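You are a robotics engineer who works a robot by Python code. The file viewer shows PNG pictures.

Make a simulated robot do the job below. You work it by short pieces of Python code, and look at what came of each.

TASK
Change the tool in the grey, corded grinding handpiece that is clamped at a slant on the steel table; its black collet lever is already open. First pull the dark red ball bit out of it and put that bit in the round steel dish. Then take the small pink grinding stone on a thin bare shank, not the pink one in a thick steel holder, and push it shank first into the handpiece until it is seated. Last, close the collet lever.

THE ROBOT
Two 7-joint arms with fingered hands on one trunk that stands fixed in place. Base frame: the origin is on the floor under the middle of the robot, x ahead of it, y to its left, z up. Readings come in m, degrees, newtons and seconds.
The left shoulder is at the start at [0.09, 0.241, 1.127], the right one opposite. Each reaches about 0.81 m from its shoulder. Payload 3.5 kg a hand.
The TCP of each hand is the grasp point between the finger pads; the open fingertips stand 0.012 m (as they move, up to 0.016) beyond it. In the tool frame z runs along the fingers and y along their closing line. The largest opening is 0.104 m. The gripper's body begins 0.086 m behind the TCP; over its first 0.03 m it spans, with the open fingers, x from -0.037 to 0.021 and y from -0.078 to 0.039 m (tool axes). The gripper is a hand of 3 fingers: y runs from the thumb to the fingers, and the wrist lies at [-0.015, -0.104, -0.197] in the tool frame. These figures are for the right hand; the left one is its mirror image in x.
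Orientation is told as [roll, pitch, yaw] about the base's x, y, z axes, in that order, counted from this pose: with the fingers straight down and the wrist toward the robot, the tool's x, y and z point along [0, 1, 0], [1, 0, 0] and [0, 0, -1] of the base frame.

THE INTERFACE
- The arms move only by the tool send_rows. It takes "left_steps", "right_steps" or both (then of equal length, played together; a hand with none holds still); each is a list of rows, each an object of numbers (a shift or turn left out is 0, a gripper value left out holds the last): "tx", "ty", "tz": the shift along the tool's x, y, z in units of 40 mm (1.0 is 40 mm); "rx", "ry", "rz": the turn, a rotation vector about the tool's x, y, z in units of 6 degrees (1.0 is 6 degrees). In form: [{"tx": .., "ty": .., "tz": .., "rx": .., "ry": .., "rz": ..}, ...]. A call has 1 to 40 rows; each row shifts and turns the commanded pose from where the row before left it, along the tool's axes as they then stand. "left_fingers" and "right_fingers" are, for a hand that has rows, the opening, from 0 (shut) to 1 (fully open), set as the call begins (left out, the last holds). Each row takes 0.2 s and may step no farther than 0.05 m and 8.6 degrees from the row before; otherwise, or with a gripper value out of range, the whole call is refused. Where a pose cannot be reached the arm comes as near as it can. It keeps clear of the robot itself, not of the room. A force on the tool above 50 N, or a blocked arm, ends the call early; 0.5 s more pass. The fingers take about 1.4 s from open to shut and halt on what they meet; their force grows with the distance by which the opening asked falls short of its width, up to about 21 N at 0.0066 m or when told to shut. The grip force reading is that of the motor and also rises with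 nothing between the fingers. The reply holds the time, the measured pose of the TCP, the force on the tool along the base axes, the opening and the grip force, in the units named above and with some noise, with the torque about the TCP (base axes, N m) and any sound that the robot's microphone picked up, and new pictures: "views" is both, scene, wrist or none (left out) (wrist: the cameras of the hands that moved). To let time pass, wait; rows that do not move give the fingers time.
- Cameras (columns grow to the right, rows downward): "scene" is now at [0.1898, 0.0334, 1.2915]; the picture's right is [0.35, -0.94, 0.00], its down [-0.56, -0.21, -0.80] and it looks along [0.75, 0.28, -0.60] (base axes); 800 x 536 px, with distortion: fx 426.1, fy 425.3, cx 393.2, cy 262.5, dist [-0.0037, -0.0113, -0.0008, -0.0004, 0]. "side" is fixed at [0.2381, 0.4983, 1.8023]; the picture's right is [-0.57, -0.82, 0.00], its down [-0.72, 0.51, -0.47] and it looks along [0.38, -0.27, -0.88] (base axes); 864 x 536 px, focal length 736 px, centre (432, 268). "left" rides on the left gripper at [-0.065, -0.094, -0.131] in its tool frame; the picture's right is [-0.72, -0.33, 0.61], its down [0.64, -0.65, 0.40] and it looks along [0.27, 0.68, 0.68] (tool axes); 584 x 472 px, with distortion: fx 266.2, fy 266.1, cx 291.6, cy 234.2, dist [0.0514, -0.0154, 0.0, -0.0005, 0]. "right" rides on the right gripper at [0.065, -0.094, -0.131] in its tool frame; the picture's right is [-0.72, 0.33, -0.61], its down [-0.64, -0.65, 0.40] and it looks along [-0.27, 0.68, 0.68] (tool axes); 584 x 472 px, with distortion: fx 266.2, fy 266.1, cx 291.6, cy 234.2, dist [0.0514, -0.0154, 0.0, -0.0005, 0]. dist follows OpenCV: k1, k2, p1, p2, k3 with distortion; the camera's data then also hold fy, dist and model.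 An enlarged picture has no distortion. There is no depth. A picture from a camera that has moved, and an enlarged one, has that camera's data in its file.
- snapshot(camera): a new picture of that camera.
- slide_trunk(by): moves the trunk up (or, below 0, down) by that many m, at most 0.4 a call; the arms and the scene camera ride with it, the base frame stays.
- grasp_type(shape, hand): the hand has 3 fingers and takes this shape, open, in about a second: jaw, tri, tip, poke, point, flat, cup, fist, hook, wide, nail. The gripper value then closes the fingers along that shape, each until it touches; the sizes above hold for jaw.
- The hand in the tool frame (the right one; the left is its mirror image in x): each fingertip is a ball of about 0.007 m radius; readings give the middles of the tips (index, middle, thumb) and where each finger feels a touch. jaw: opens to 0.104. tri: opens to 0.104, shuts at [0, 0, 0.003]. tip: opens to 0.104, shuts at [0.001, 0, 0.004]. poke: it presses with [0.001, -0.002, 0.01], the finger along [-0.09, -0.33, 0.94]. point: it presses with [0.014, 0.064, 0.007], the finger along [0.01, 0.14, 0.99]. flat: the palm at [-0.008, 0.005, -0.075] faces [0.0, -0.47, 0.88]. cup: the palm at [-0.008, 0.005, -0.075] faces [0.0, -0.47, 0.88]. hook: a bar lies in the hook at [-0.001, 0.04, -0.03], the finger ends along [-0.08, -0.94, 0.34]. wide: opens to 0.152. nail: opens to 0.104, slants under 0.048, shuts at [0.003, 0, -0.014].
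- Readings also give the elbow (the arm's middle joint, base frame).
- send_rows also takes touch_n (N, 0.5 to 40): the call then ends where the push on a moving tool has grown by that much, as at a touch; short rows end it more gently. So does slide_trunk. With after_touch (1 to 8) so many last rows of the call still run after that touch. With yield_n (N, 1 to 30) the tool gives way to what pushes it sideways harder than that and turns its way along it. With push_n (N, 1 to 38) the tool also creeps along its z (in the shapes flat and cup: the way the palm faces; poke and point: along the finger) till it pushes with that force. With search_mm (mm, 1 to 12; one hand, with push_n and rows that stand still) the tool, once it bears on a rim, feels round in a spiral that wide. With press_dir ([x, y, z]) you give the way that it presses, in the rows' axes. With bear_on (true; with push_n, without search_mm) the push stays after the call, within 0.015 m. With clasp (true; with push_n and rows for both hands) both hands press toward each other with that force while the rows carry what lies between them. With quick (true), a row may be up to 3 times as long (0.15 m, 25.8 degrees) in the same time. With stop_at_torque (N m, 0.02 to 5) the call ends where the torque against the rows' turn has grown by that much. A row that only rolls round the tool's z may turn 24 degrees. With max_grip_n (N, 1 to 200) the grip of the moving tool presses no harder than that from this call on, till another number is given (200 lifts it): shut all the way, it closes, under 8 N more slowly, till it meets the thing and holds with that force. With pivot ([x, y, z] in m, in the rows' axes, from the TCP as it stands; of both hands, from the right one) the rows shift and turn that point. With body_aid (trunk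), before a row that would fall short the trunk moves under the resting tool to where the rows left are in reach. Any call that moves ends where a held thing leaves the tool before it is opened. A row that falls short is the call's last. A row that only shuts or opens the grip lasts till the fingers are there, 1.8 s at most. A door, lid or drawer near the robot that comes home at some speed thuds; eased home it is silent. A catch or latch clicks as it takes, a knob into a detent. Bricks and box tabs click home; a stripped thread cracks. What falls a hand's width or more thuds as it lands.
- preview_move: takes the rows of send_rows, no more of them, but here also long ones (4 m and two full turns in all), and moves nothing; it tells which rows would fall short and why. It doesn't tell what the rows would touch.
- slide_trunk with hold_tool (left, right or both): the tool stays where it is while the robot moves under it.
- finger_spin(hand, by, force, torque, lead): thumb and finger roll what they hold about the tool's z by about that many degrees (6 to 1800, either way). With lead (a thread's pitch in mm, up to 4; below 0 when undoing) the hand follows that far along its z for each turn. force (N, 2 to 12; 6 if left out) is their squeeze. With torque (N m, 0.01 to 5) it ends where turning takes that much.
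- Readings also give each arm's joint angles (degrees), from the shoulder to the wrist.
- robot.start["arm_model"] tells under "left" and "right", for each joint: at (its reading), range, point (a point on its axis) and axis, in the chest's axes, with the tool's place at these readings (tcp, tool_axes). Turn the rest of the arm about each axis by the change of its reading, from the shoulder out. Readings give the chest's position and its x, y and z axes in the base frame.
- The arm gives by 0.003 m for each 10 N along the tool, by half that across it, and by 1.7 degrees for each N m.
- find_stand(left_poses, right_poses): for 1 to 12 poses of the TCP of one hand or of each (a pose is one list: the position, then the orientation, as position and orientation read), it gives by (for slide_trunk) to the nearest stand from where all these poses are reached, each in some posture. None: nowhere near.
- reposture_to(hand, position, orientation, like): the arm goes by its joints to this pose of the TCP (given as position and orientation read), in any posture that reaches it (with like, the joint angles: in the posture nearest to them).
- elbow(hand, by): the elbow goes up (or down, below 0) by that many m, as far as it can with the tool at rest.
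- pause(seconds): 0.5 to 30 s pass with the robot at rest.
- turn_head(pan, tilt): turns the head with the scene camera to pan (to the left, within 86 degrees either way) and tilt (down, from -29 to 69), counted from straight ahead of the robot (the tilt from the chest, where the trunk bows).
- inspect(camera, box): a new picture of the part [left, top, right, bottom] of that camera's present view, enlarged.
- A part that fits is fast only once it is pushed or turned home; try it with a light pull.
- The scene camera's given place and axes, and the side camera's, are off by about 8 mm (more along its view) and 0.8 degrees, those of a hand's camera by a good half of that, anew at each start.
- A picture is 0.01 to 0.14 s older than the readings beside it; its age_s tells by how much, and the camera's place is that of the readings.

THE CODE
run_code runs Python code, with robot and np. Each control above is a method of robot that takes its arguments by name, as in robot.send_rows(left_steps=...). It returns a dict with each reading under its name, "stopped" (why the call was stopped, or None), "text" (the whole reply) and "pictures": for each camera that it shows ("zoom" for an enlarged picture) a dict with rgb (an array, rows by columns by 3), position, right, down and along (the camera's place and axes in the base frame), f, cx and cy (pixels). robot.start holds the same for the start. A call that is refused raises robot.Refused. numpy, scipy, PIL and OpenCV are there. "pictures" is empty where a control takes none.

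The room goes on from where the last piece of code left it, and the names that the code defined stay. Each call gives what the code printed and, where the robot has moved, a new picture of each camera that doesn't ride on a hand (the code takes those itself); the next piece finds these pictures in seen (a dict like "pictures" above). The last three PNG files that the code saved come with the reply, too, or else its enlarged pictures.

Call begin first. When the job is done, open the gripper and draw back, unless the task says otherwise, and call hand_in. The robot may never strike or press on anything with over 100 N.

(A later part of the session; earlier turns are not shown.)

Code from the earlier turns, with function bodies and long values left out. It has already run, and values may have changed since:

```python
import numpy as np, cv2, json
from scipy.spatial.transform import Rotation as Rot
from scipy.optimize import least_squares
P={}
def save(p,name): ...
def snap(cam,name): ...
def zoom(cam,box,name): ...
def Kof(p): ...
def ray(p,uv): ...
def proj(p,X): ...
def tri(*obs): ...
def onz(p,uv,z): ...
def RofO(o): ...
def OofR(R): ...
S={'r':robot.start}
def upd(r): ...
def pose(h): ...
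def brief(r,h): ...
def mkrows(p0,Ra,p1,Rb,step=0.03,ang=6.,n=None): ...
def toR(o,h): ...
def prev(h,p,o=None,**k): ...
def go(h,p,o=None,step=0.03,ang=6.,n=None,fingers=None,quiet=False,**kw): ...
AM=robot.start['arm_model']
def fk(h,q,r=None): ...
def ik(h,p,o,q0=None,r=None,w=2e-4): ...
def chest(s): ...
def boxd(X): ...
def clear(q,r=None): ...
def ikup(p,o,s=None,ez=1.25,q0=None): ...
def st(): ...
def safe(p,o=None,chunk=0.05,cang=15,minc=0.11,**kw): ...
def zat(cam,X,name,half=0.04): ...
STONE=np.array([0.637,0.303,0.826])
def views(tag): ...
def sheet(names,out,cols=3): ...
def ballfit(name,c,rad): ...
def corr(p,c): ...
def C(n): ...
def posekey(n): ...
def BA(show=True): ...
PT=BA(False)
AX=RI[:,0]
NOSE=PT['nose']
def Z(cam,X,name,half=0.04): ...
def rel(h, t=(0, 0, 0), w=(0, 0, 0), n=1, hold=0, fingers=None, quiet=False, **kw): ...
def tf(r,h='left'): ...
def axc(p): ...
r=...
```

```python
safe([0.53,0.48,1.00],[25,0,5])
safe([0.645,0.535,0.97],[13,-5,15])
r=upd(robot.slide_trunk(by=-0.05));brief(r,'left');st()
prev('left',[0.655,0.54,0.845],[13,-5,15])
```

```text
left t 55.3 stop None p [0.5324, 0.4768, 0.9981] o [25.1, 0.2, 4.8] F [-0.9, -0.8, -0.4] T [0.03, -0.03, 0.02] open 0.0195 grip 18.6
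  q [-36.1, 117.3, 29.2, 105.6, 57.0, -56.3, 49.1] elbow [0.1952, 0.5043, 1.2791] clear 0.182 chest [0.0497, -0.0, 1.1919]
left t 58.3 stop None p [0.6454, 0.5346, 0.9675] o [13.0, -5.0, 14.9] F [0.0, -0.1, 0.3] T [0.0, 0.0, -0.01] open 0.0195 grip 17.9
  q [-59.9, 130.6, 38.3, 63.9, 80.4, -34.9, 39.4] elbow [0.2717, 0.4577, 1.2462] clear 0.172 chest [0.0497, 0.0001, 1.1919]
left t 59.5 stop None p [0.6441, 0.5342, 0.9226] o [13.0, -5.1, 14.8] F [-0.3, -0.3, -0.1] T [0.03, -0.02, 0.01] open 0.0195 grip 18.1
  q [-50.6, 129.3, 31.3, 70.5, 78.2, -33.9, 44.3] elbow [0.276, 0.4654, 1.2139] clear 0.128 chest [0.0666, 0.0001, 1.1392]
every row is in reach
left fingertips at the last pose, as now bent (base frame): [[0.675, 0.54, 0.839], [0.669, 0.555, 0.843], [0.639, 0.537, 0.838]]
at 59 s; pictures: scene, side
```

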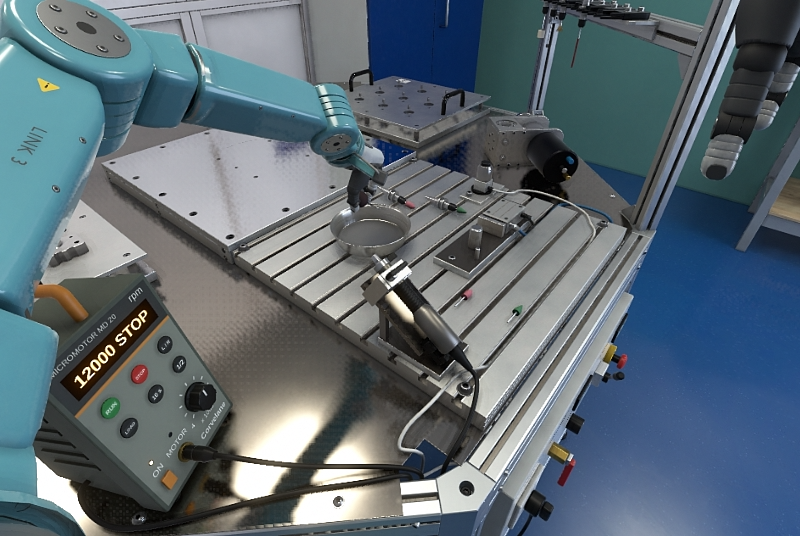

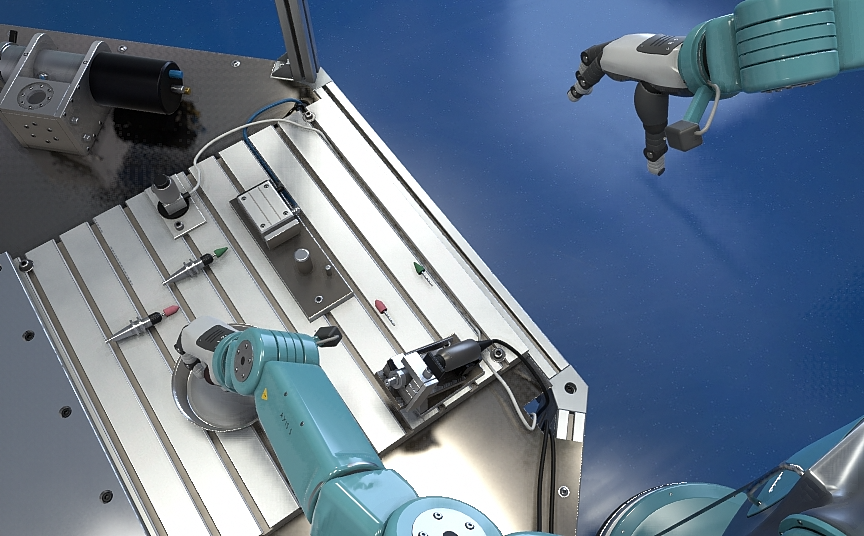

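```python
safe([0.657,0.54,0.865],[13,-4,15],chunk=0.03,minc=0.10)
r=go('left',[0.657,0.54,0.840],[13,-4,15],step=0.002,touch_n=2.0);st();print(r.get('heard'),r.get('left_touch'))
Z('left',pose('left')[0],'p1',0.06);Z('scene',pose('left')[0],'p1s',0.07);save(P['p1'],'p1')
```

```text
left t 61.1 stop None p [0.6584, 0.5423, 0.864] o [13.1, -4.0, 14.8] F [-0.6, 0.0, 0.1] T [-0.02, 0.04, 0.01] open 0.0203 grip 12.9
  q [-62.1, 133.0, 33.3, 60.7, 82.3, -27.9, 42.1] elbow [0.3034, 0.4501, 1.1748] clear 0.121 chest [0.0664, -0.0003, 1.1403]
left t 62.8 stop stopped in row 6 (left hand): the force on the tool changed by as much as was asked; the commanded pose now lies on the row's line, as far along as the tool got p [0.6562, 0.5392, 0.8586] o [13.2, -4.0, 14.8] F [0.3, 0.5, 0.9] T [0.04, 0.01, -0.02] open 0.0206 grip 14.8
  q [-62.8, 133.4, 32.9, 61.0, 80.8, -27.3, 44.2] elbow [0.3007, 0.4459, 1.1736] clear 0.121 chest [0.0665, -0.0003, 1.1403]
None [[-0.0036, 0.0121, 0.0016], [0.0083, 0.0126, 0.0019], [-0.0007, -0.0139, 0.0018]]
at 63 s; pictures: scene, side, p1s_f.png, p1s.png, p1.png
```

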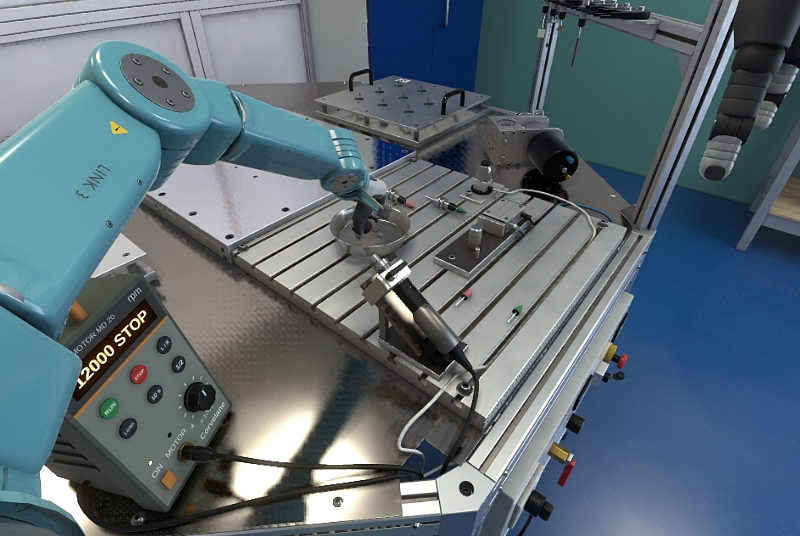

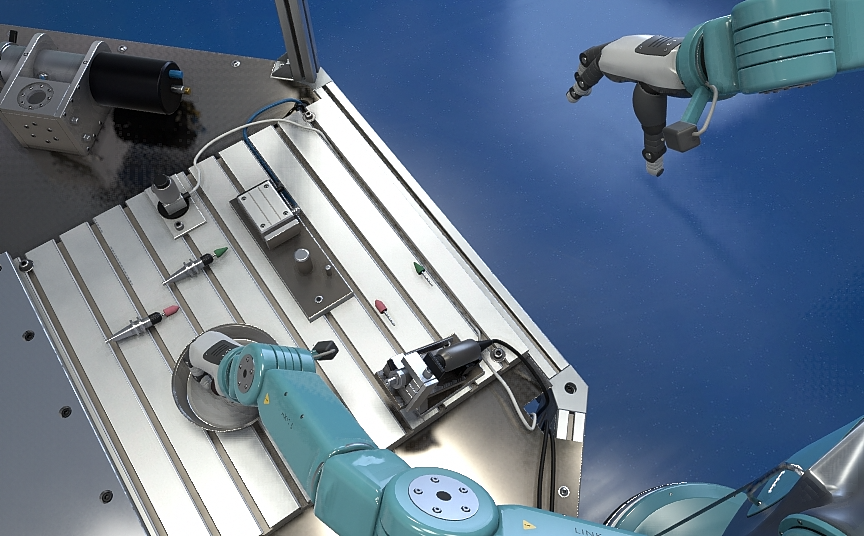

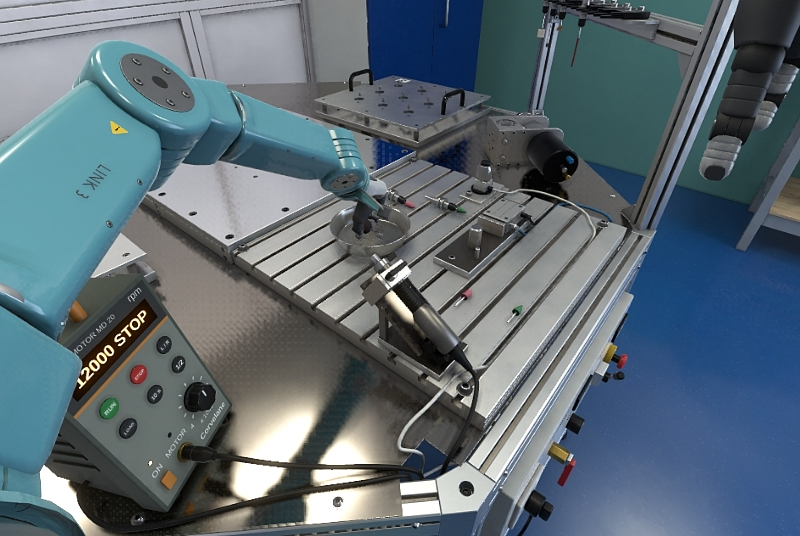

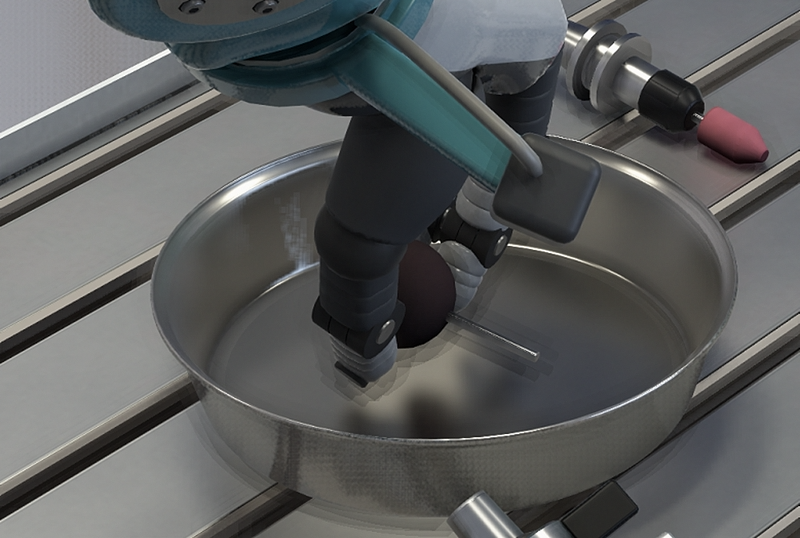

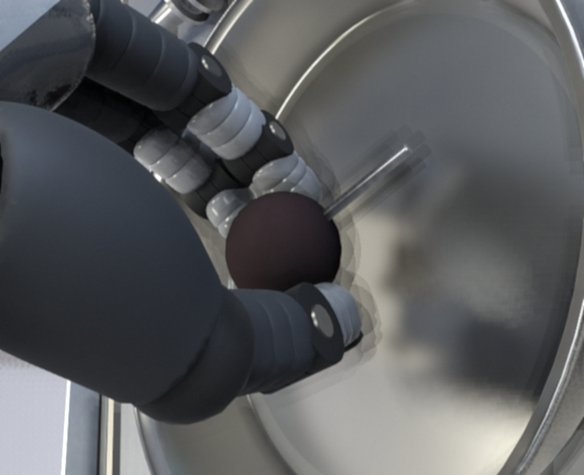

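```python
def relb(h,d,**kw):
    return rel(h,tuple(pose(h)[1].T@np.array(d,float)),**kw)
for i in range(9):
    r=relb('left',(0,0,-2),hold=4,quiet=True)
    print(r['left_position'],r['left_mean force'],r.get('heard'),r['left_joint angles'][0])
    if r['left_mean force'][2]>1.3:break
Z('scene',pose('left')[0],'p1s',0.07)
```

```text
[0.6565, 0.5389, 0.8583] [-0.73, -0.57, 3.71] None -63.0
at 64 s; pictures: scene, side, p1s_f.png, p1s.png
```

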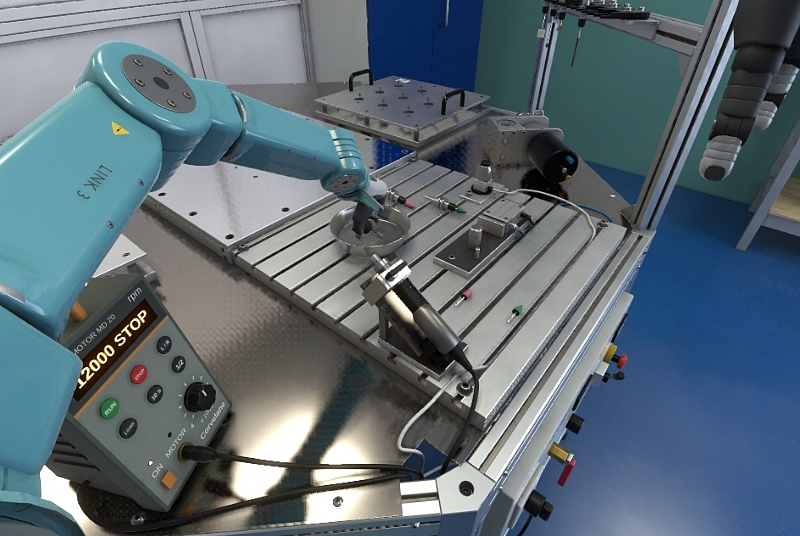

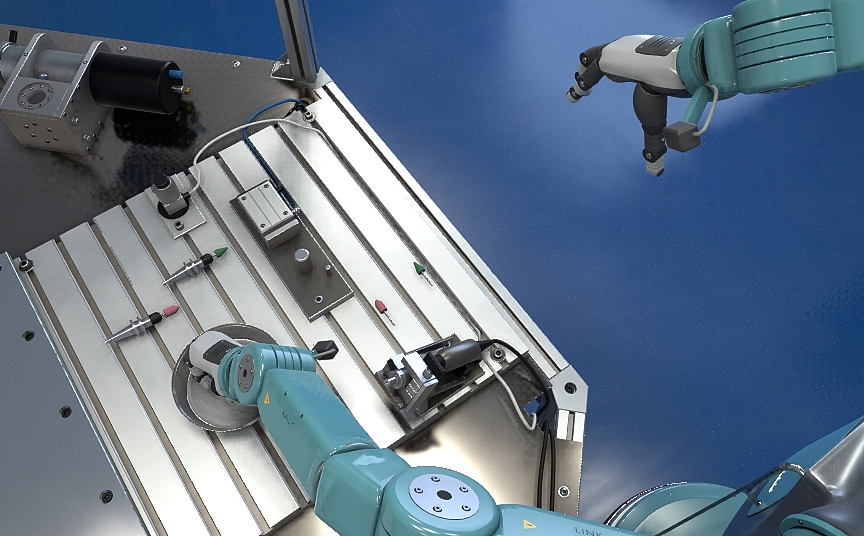

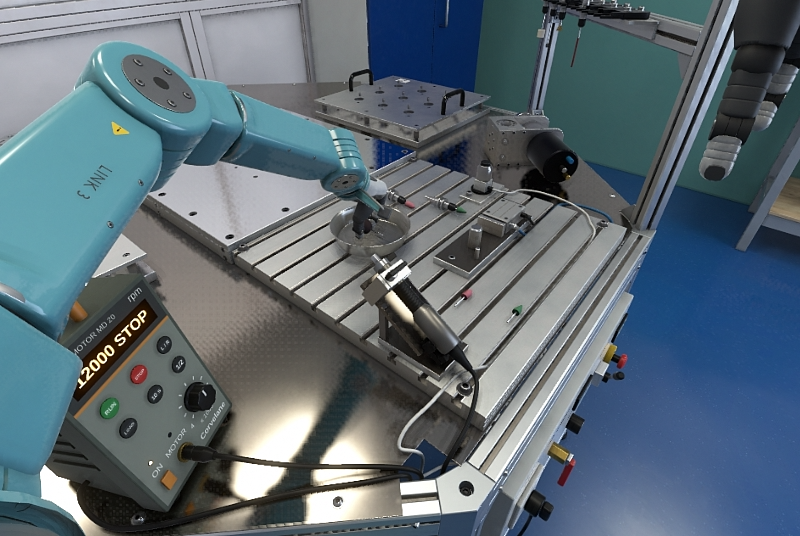

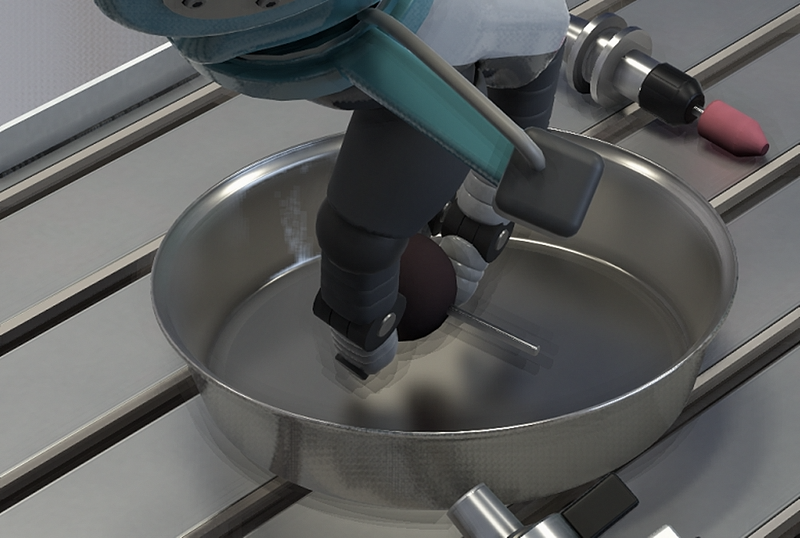

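```python
def ft(h='left',n=6):
    F=[];T=[]
    for i in range(n):
        r=upd(robot.pause(seconds=0.5));F.append(r[h+'_mean force']);T.append(r[h+'_ft_torque'])
    return np.mean(F,0),np.mean(T,0),r
F,T,r=ft();print(F,T,np.cross(F,T)/(F@F),r['left_touch'],r['left_fingertips'])
print(tri((C('p1'),(408,149)),(C('p1s'),(538,349))))
```

```text
[-0.385  -0.1333  3.6967] [-0.0233  0.0833 -0.    ] [-0.0223 -0.0062 -0.0025] [[-0.0041, 0.0128, 0.0017], [0.0087, 0.0119, 0.0023], [0.0004, -0.0148, 0.0019]] [[-0.0068, 0.0162, 0.0041], [0.01, 0.0156, 0.0041], [-0.0002, -0.0177, 0.0033]]
(array([0.6664, 0.5032, 0.8504]), [0.0001, 0.0001])
at 67 s; pictures: scene, side
```

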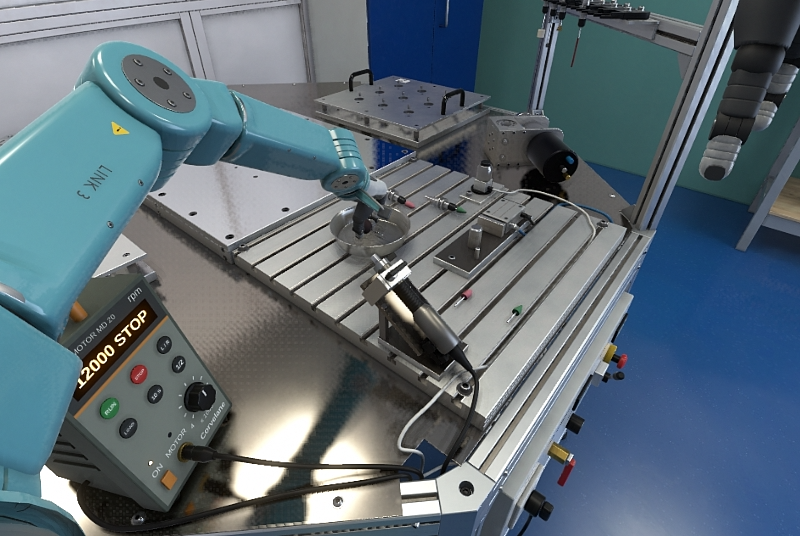

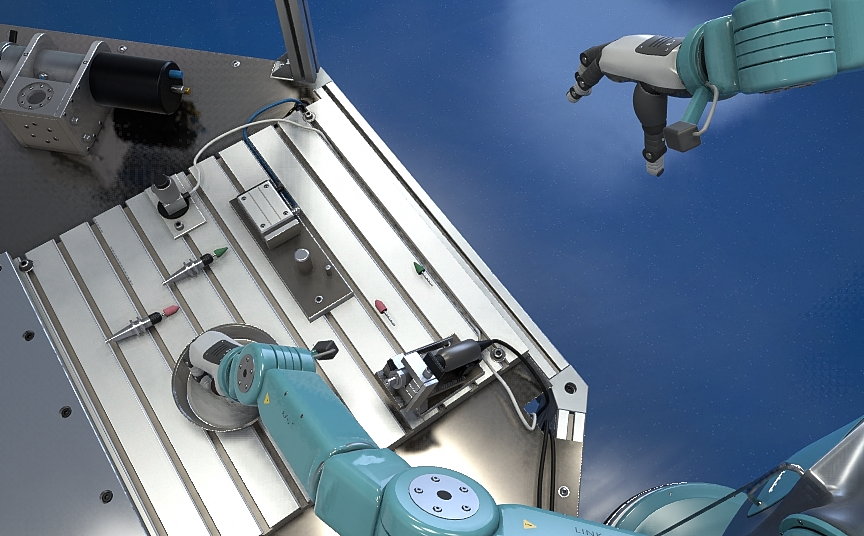

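```python
r=relb('left',(0,0,2.5),hold=2)
p,R=pose('left')
w=np.degrees(Rot.from_matrix(R.T@RofO([12,1,15])).as_rotvec())
r=rel('left',w=tuple(w),n=2,hold=3);print(r['left_mean force'])
for i in range(6):
    r=relb('left',(0,0,-1.2),hold=4,quiet=True)
    print(r['left_position'],r['left_mean force'],r.get('heard'),r['left_joint angles'][0])
    if r['left_mean force'][2]>1.0:break
F,T,r=ft(n=4);print(F,T,np.cross(F,T)/(F@F))
```

```text
left t 67.5 stop None p [0.6553, 0.5398, 0.8585] o [13.2, -4.0, 14.8] F [0.1, 0.7, 0.2] T [0.0, 0.0, 0.03] open 0.0199 grip 18.2
left t 68.6 stop None p [0.6557, 0.54, 0.8581] o [11.7, 1.0, 15.0] F [0.1, -0.5, -0.2] T [0.0, 0.0, 0.02] open 0.0198 grip 17.8
[0.25, -0.32, -0.47]
[0.6553, 0.5403, 0.8578] [-0.1, 0.18, 0.95] None -66.7
[0.6554, 0.5402, 0.8579] [-0.14, 0.09, 2.6] None -66.7
[0.0825 0.2275 2.3625] [-0.0125 -0.05    0.0125] [ 0.0214 -0.0054 -0.0002]
at 73 s; pictures: scene, side
```

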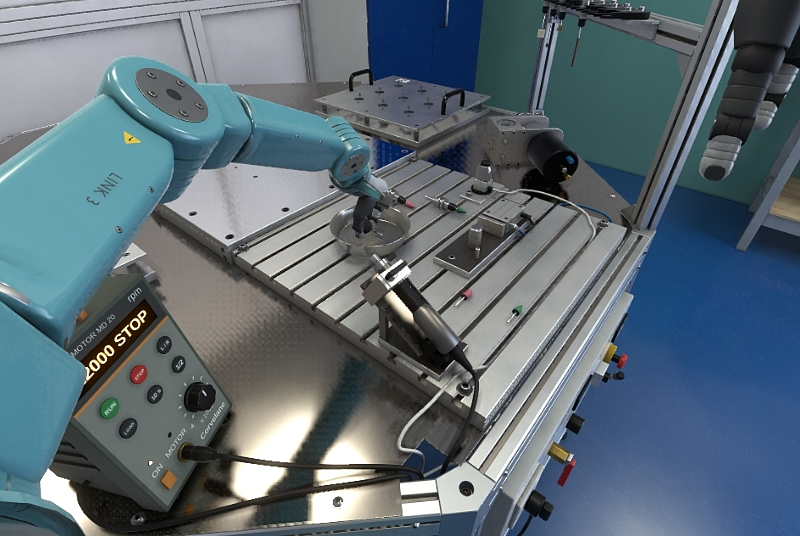

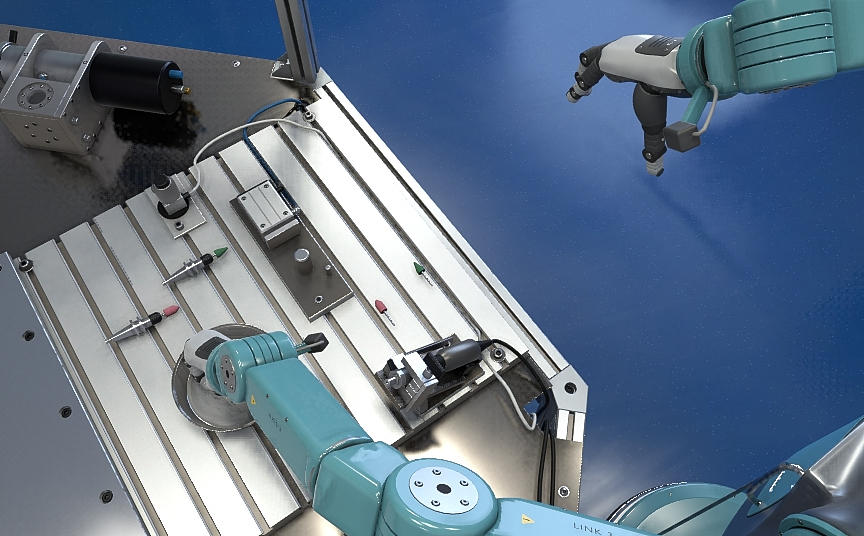

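```python
r=relb('left',(0,0,2.0),hold=3);print(r['left_mean force'])
r=rel('left',hold=4,fingers=0.30);print(r.get('heard'),r['left_mean force'])
r=rel('left',hold=4,fingers=0.45);print(r.get('heard'),r['left_mean force'])
r=relb('left',(0,0,60),n=6,hold=1);print(r.get('heard'));st()
Z('scene',[0.66,0.53,0.85],'p2s',0.07);Z('left',[0.66,0.53,0.85],'p2',0.07);save(P['p2s'],'p2s')
```

```text
left t 73.7 stop None p [0.6563, 0.5386, 0.8597] o [11.7, 1.0, 15.0] F [-0.5, 0.1, -0.1] T [0.05, -0.01, 0.01] open 0.0196 grip 17.9
[-0.12, -0.03, -0.21]
left t 75.7 stop None p [0.6563, 0.5386, 0.8598] o [11.7, 1.0, 15.0] F [-0.6, 0.1, -0.5] T [0.03, -0.01, 0.01] open 0.0304 grip 0.0
None [0.01, 0.24, -0.11]
left t 77.3 stop None p [0.6563, 0.5386, 0.8598] o [11.7, 1.0, 15.0] F [0.0, 0.8, -0.2] T [0.0, 0.0, 0.02] open 0.0449 grip 0.0
None [-0.06, 0.11, -0.06]
left t 79.0 stop None p [0.6562, 0.5389, 0.9201] o [11.7, 1.0, 15.0] F [-0.2, -0.1, -0.2] T [0.01, -0.01, -0.01] open 0.0449 grip 0.1
None
  q [-58.3, 132.8, 39.4, 56.1, 96.6, -39.6, 23.5] elbow [0.2994, 0.4493, 1.1922] clear 0.126 chest [0.0666, -0.0002, 1.1403]
at 79 s; pictures: scene, side, p2_f.png, p2.png, p2s.png
```

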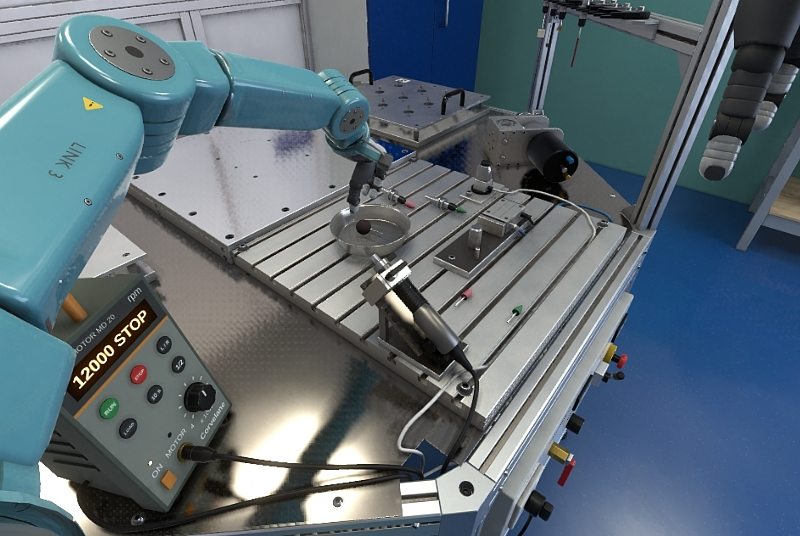

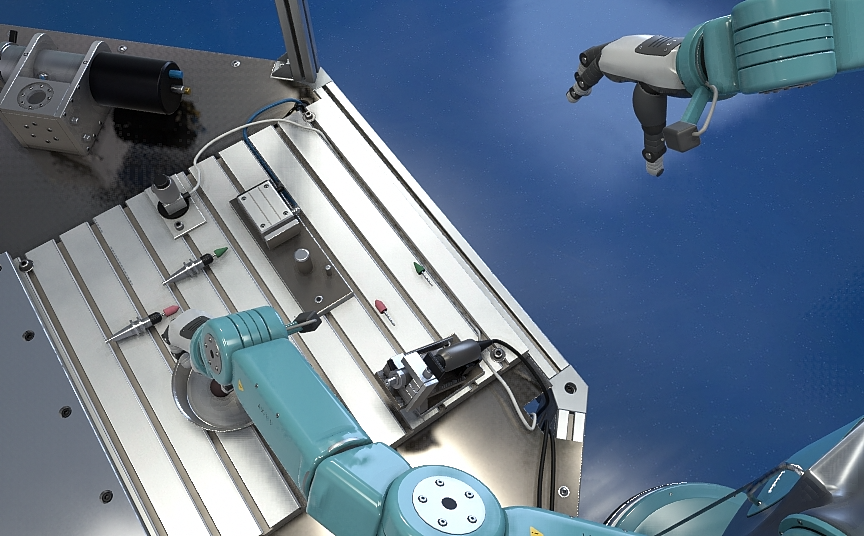

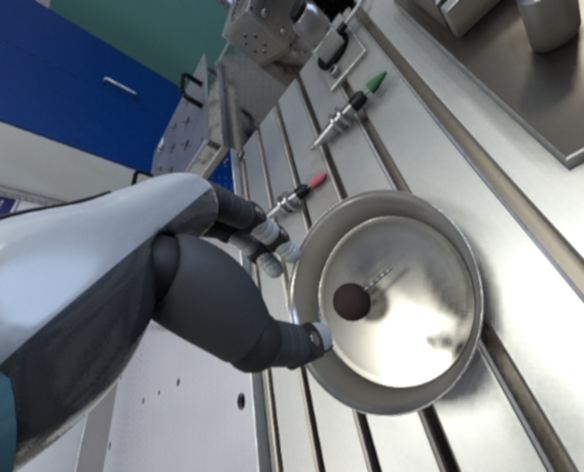

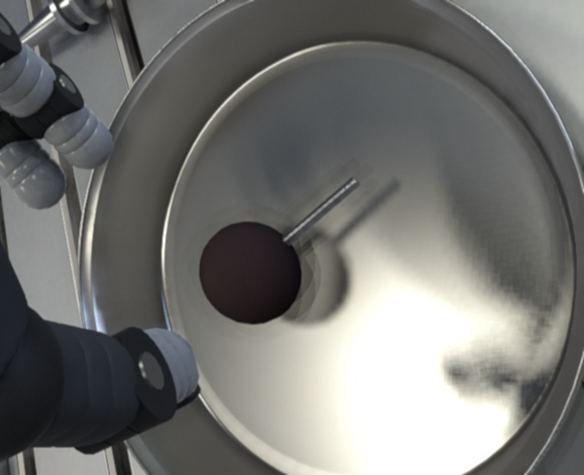

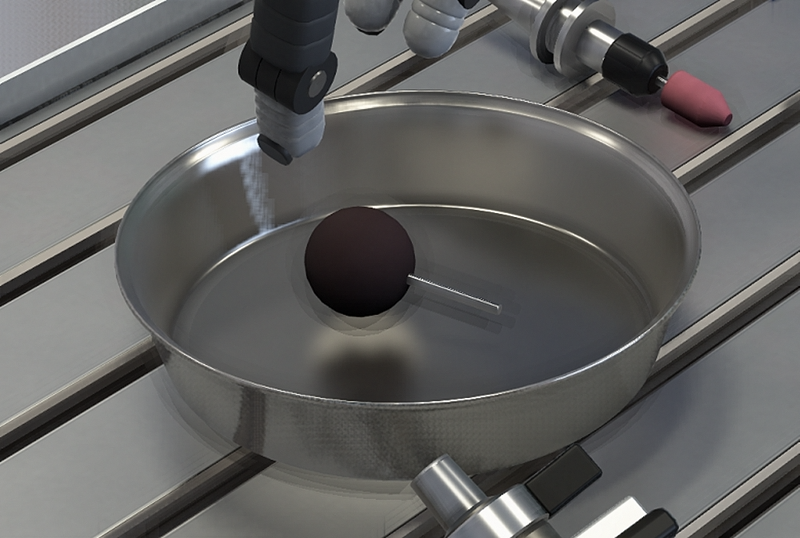

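```python
safe([0.62,0.50,1.00],[5,0,0])
def sols(p,o,s,N=25,seed=0):
    rng=np.random.default_rng(seed);rg=np.array(AM['left']['range']);out=[];r=chest(s);R=toR(o,'left')
    for i in range(N):
        q0=rng.uniform(rg[:,0]+5,rg[:,1]-5)
        def f(q):
            a,b,_=fk('left',q,r);return np.r_[a-p,0.2*Rot.from_matrix(b@R.T).as_rotvec()]
        x=least_squares(f,q0,bounds=(rg[:,0]+3,rg[:,1]-3),max_nfev=40)
        if np.linalg.norm(x.fun)<5e-4:
            m=np.minimum(x.x-rg[:,0],rg[:,1]-x.x).min()
            out.append((clear(x.x,r),round(m),x.x.round(0),fk('left',x.x,r)[2][3].round(3)))
    return sorted(out,key=lambda t:-t[0])
for s in [-0.04,-0.07,-0.10]:
    print('s',s)
    for o in sols([0.642,0.300,0.841],[0,0,-90],s,N=20)[:8]:print('  ',o)
```

```text
left t 81.2 stop None p [0.6215, 0.4983, 0.9964] o [5.2, 0.2, 0.2] F [0.3, 0.4, 0.6] T [-0.01, 0.03, 0.01] open 0.0449 grip 0.0
  q [-43.3, 121.1, 44.1, 71.7, 101.8, -46.6, 6.9] elbow [0.2393, 0.4903, 1.2182] clear 0.127 chest [0.0667, -0.0004, 1.1403]
s -0.04
   (0.134, 14, array([100.,   6., 100.,  21., 115., 101.,  64.]), array([0.398, 0.302, 1.065]))
   (0.133, 19, array([104.,   8., 124.,  21.,  90.,  96.,  63.]), array([0.398, 0.306, 1.075]))
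   (0.115, 13, array([ 106.,   24., -134.,   20.,  -11.,   86.,   76.]), array([0.387, 0.342, 1.077]))
   (0.114, 18, array([ 105.,   24., -129.,   21.,  -16.,   85.,   77.]), array([0.386, 0.345, 1.077]))
   (0.107, 19, array([ 93.,  25., -60.,  21., 100., -94., -95.]), array([0.383, 0.347, 1.05 ]))
   (0.107, 19, array([ 96.,  26., -78.,  21., -64.,  91.,  84.]), array([0.383, 0.349, 1.057]))
s -0.07
   (0.135, 8, array([105.,  -0.,  96.,  35., 116., 107.,  59.]), array([0.413, 0.268, 1.053]))
   (0.134, 15, array([112.,   2., 120.,  35.,  92., 100.,  57.]), array([0.411, 0.277, 1.078]))
   (0.107, 7, array([ 117.,   28., -140.,   35.,   -9.,   80.,   78.]), array([0.385, 0.367, 1.09 ]))
   (0.101, 17, array([ 92.,  30., -49.,  35.,  92., -98., -86.]), array([0.38 , 0.372, 1.011]))
   (0.1, 18, array([ 92.,  30., -52.,  35., -85.,  97.,  94.]), array([0.38 , 0.374, 1.014]))
   (0.099, 31, array([ 111.,   32., -116.,   35.,  -31.,   83.,   85.]), array([0.38 , 0.379, 1.071]))
   (0.098, 21, array([ 96.,  32., -65.,  35., -73.,  94.,  93.]), array([0.379, 0.38 , 1.025]))
   (0.097, 24, array([ 98.,  33., -73.,  35., 113., -91., -88.]), array([0.378, 0.382, 1.032]))
s -0.1
   (0.101, 15, array([  94.,   33.,  -49.,   43.,   94., -100.,  -80.]), array([0.383, 0.387, 0.986]))
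   (0.101, 15, array([  94.,   33.,  -49.,   43.,   95., -100.,  -80.]), array([0.382, 0.387, 0.987]))
   (0.097, 3, array([-63., 144.,  65.,  43., -33.,  82.,  89.]), array([0.378, 0.397, 1.06 ]))
   (0.097, 31, array([ 117.,   36., -116.,   43.,  -32.,   82.,   89.]), array([0.378, 0.396, 1.061]))
at 81 s; pictures: scene, side
```

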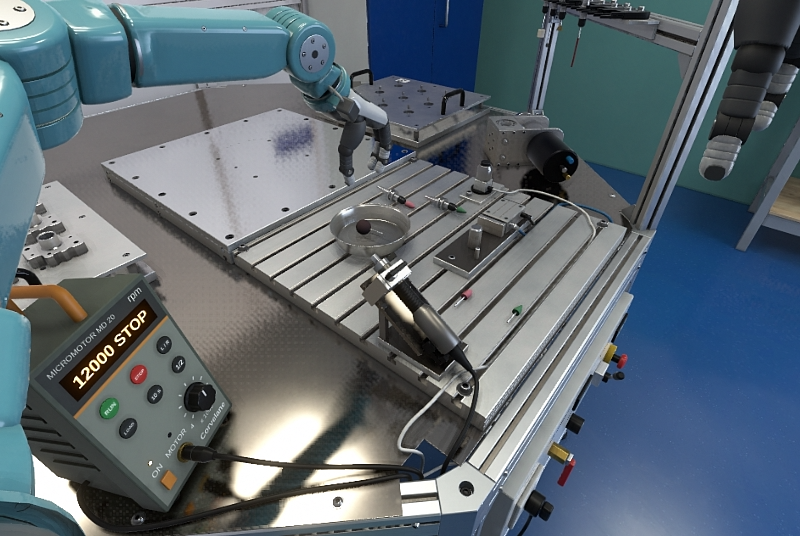

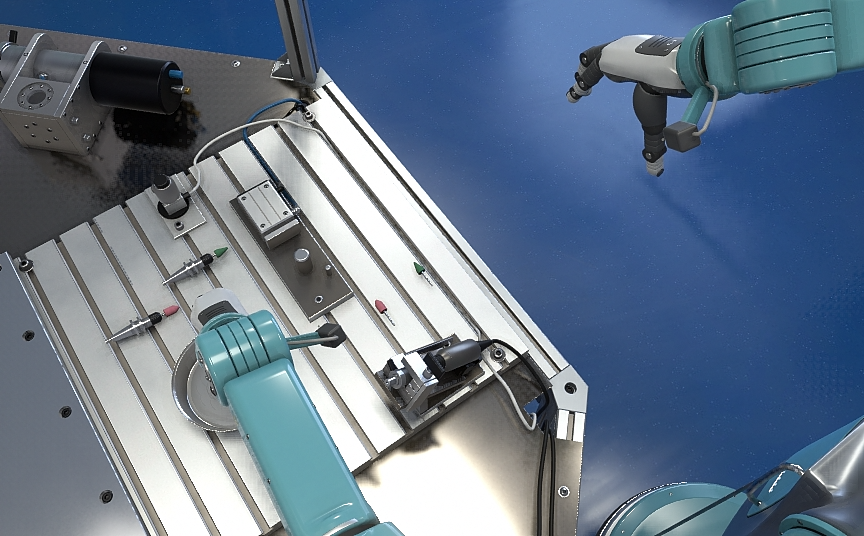

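```python
K1=tri((C('d3'),(752,52)),(C('l3a'),(377,210)),(C('l2z'),(325,191)),(C('s3'),(745,420)));print(K1)
K2=tri((C('d3'),(848,180)),(C('l3a'),(487,266)),(C('l2z'),(405,258)));print(K2)
LT=tri((C('d3'),(497,101)),(C('l3b'),(189,179)),(C('s3'),(640,338)),(C('v3b'),(337,14)),(C('v2b'),(430,27)));print('lever tip',LT,axc(LT[0]))
OBST=np.array([K1[0]+[0,0.008,0.003],K2[0]+[0,0.008,0.003],K1[0],K2[0],PT['c1'],NOSE+[0,0,0.005],LT[0]])
def clear2(q,r=None):
    pts=fk('left',q,r)[2];t=np.linspace(0,1,25)[:,None]
    X=np.vstack([pts[i]*(1-t)+pts[i+1]*t for i in range(1,6)])
    return round(float(np.linalg.norm(X[:,None]-OBST[None],axis=2).min()),3)
for s,q in [(-0.04,[106,24,-134,20,-11,86,76]),(-0.04,[93,25,-60,21,100,-94,-95]),(-0.07,[117,28,-140,35,-9,80,78]),(-0.07,[111,32,-116,35,-31,83,85]),(-0.07,[98,33,-73,35,113,-91,-88]),(-0.07,[112,2,120,35,92,100,57])]:
    print(s,q,clear(q,chest(s)),clear2(q,chest(s)));print(fk('left',q,chest(s))[2][2:6].round(3).tolist())
```

```text
(array([0.4984, 0.3147, 0.98  ]), [0.0001, 0.0006, 0.001, 0.0003])
(array([0.4688, 0.314 , 0.9778]), [0.0004, 0.0011, 0.0012])
lever tip (array([0.5252, 0.3546, 0.9564]), [0.0006, 0.0007, 0.0, 0.0012, 0.001]) [-17.3  22.8  -9.2]
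-0.04 [106, 24, -134, 20, -11, 86, 76] 0.115 0.111
[[0.185, 0.277, 1.09], [0.387, 0.344, 1.08], [0.473, 0.38, 1.081], [0.656, 0.41, 1.044]]
-0.04 [93, 25, -60, 21, 100, -94, -95] 0.108 0.074
[[0.183, 0.279, 1.072], [0.384, 0.345, 1.049], [0.469, 0.381, 1.036], [0.658, 0.402, 1.036]]
-0.07 [117, 28, -140, 35, -9, 80, 78] 0.107 0.118
[[0.189, 0.283, 1.073], [0.385, 0.366, 1.092], [0.475, 0.392, 1.089], [0.658, 0.404, 1.043]]
-0.07 [111, 32, -116, 35, -31, 83, 85] 0.1 0.105
[[0.187, 0.288, 1.064], [0.38, 0.378, 1.072], [0.47, 0.405, 1.069], [0.657, 0.404, 1.041]]
-0.07 [98, 33, -73, 35, 113, -91, -88] 0.097 0.075
[[0.186, 0.29, 1.047], [0.378, 0.382, 1.032], [0.468, 0.408, 1.029], [0.657, 0.406, 1.037]]
-0.07 [112, 2, 120, 35, 92, 100, 57] 0.134 0.091
[[0.201, 0.244, 1.067], [0.411, 0.276, 1.078], [0.501, 0.303, 1.075], [0.658, 0.402, 1.04]]
at 81 s; pictures: none, as the robot has not moved
```

```python
r=upd(robot.slide_trunk(by=0.11));brief(r,'left');st()
tp=[0.55,0.36,1.08];to=[0,0,-60]
q1,e,el=ik('left',tp,to,q0=[120,45,-130,65,-40,75,50],w=1e-3);print(q1,e,el)
q0=np.array(S['r']['left_joint angles'])
for t in np.linspace(0,1,9):
    q=q0+(q1-q0)*t;a,b,c=fk('left',q);print(a.round(3),c[3].round(3),clear(q),clear2(q))
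```

```text
left t 83.0 stop None p [0.6236, 0.4999, 1.1068] o [4.9, 0.1, 0.3] F [0.7, 0.5, -0.4] T [0.03, -0.02, 0.01] open 0.0449 grip 0.1
  q [-54.8, 128.3, 44.8, 59.5, 111.5, -45.0, -0.3] elbow [0.2396, 0.4676, 1.3306] clear 0.237 chest [0.0353, 0.0011, 1.2496]
[ 128.8   50.8 -142.9   71.2  -25.5   55.5  110.8] 0.0 [0.238 0.464 1.341]
[0.623 0.5   1.107] [0.241 0.466 1.33 ] 0.237 0.328
[0.57  0.683 1.188] [0.17  0.501 1.354] 0.244 0.432
[0.495 0.792 1.201] [0.107 0.527 1.334] 0.243 0.487
[0.469 0.813 1.147] [0.075 0.541 1.287] 0.222 0.476
[0.513 0.743 1.08 ] [0.084 0.543 1.237] 0.156 0.403
[0.584 0.599 1.048] [0.125 0.534 1.208] 0.129 0.3
[0.617 0.437 1.051] [0.181 0.516 1.217] 0.149 0.22
[0.594 0.338 1.059] [0.225 0.492 1.264] 0.206 0.217
[0.55 0.36 1.08] [0.238 0.464 1.341] 0.24 0.274
at 83 s; pictures: scene, side
```

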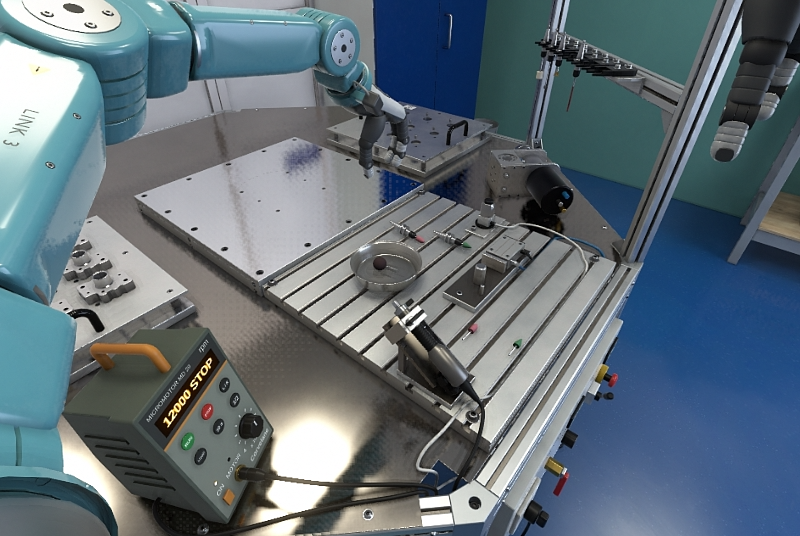

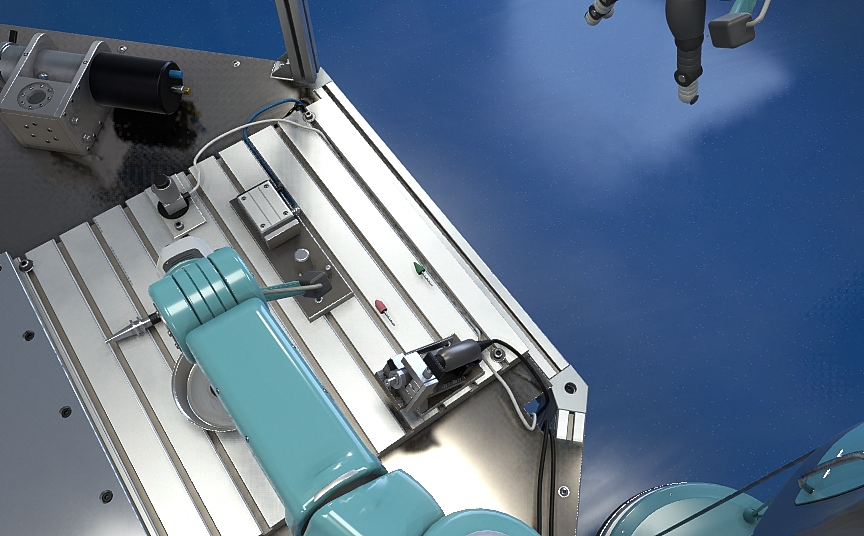

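```python
r=upd(robot.slide_trunk(by=0.07));brief(r,'left');st()
tp=[0.54,0.38,1.15];to=[0,0,-60]
q1,e,el=ik('left',tp,to,q0=[115,50,-120,65,-40,65,100],w=1e-3);print(q1,e,el)
try:
    r=upd(robot.reposture_to(hand='left',position=tp,orientation=to,like=[float(x) for x in q1]));brief(r,'left');st()
except robot.Refused as ex: print('refused',ex)
```

```text
left t 84.4 stop None p [0.6221, 0.4988, 1.1759] o [4.9, 0.1, 0.3] F [-0.7, 0.8, 0.5] T [0.02, -0.01, 0.01] open 0.0449 grip 0.0
  q [-60.8, 131.1, 48.5, 53.0, 113.5, -46.8, -3.6] elbow [0.2418, 0.453, 1.3927] clear 0.302 chest [0.0223, 0.0002, 1.3171]
[ 116.6   55.8 -124.1   66.3  -38.9   63.1  115.1] 0.0 [0.222 0.477 1.376]
left t 90.3 stop None p [0.5398, 0.3787, 1.15] o [0.0, 0.2, -59.9] F [0.2, 0.7, 0.2] T [-0.01, 0.04, -0.01] open 0.045 grip 0.0
  q [114.7, 55.8, -121.5, 65.5, -40.6, 63.7, 115.7] elbow [0.2211, 0.4785, 1.3716] clear 0.295 chest [0.0197, 0.0001, 1.3181]
at 90 s; pictures: scene, side
```

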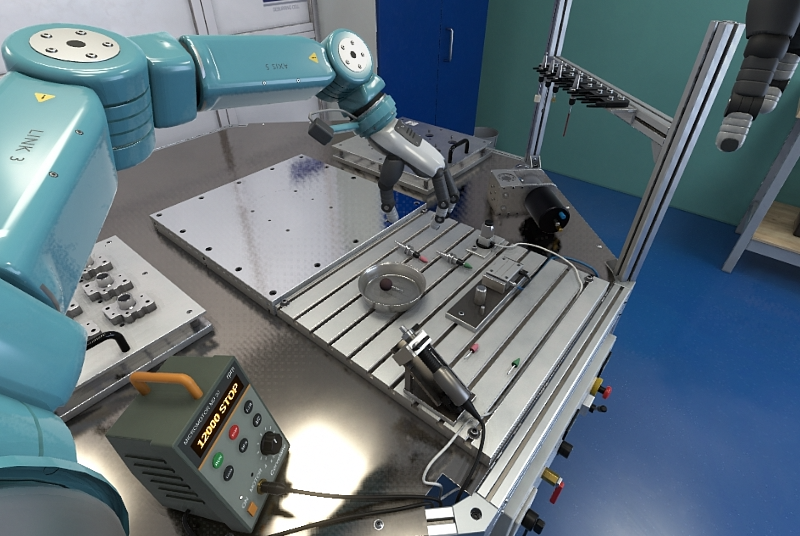

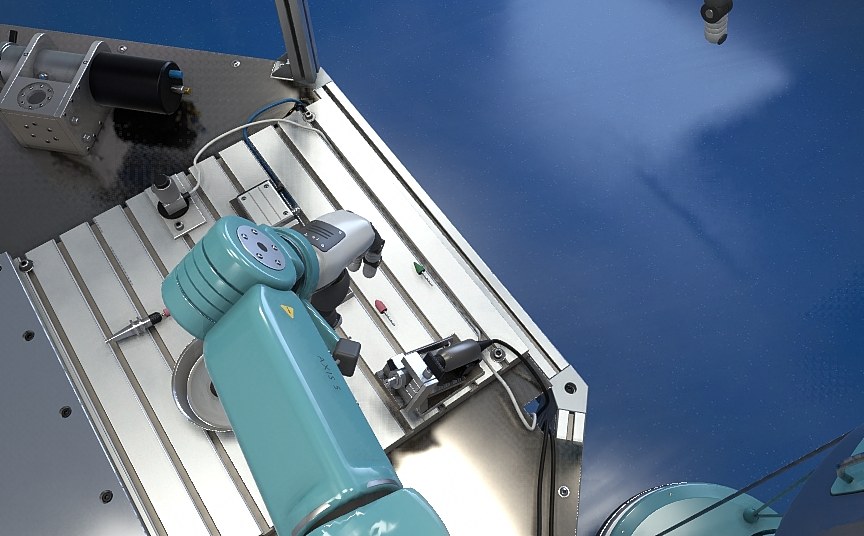

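```python
def st():
    r=S['r'];q=r['left_joint angles'];print('  q',q,'elbow',r['left_elbow'],'clear',clear(q),clear2(q),'chest',r['chest position'])
safe([0.565,0.36,1.14],[0,0,-88])
r=upd(robot.slide_trunk(by=-0.06));brief(r,'left');st()
r=upd(robot.slide_trunk(by=-0.05));brief(r,'left');st()
Z('left',NOSE,'n1',0.03);Z('left',STONE,'n1s',0.04)
sheet(['n1_f','n1','n1s'],'sh')
```

```text
left t 92.4 stop None p [0.5646, 0.3594, 1.1412] o [-0.1, -0.1, -87.6] F [-0.5, 0.0, 0.6] T [0.0, 0.0, 0.0] open 0.045 grip 0.1
  q [99.5, 31.9, -113.2, 20.4, -32.9, 95.0, 80.5] elbow [0.3082, 0.3752, 1.3379] clear 0.286 0.339 chest [0.0196, -0.0, 1.3181]
left t 93.7 stop None p [0.5634, 0.3614, 1.0807] o [-0.1, 0.1, -87.5] F [-0.9, -0.1, -0.2] T [0.03, 0.04, 0.01] open 0.045 grip 0.0
  q [97.5, 40.2, -91.6, 35.3, -51.9, 92.8, 89.0] elbow [0.3004, 0.414, 1.2733] clear 0.221 0.285 chest [0.029, -0.0003, 1.2617]
left t 94.9 stop None p [0.563, 0.36, 1.0306] o [0.0, 0.1, -87.6] F [-1.3, 0.2, 0.0] T [0.0, -0.01, -0.01] open 0.045 grip 0.0
  q [93.9, 44.8, -76.5, 44.7, -62.5, 94.1, 95.1] elbow [0.2974, 0.4317, 1.2024] clear 0.156 0.24 chest [0.0432, 0.0003, 1.2106]
at 95 s; pictures: scene, side, n1s_f.png, n1s.png, sh.png
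```

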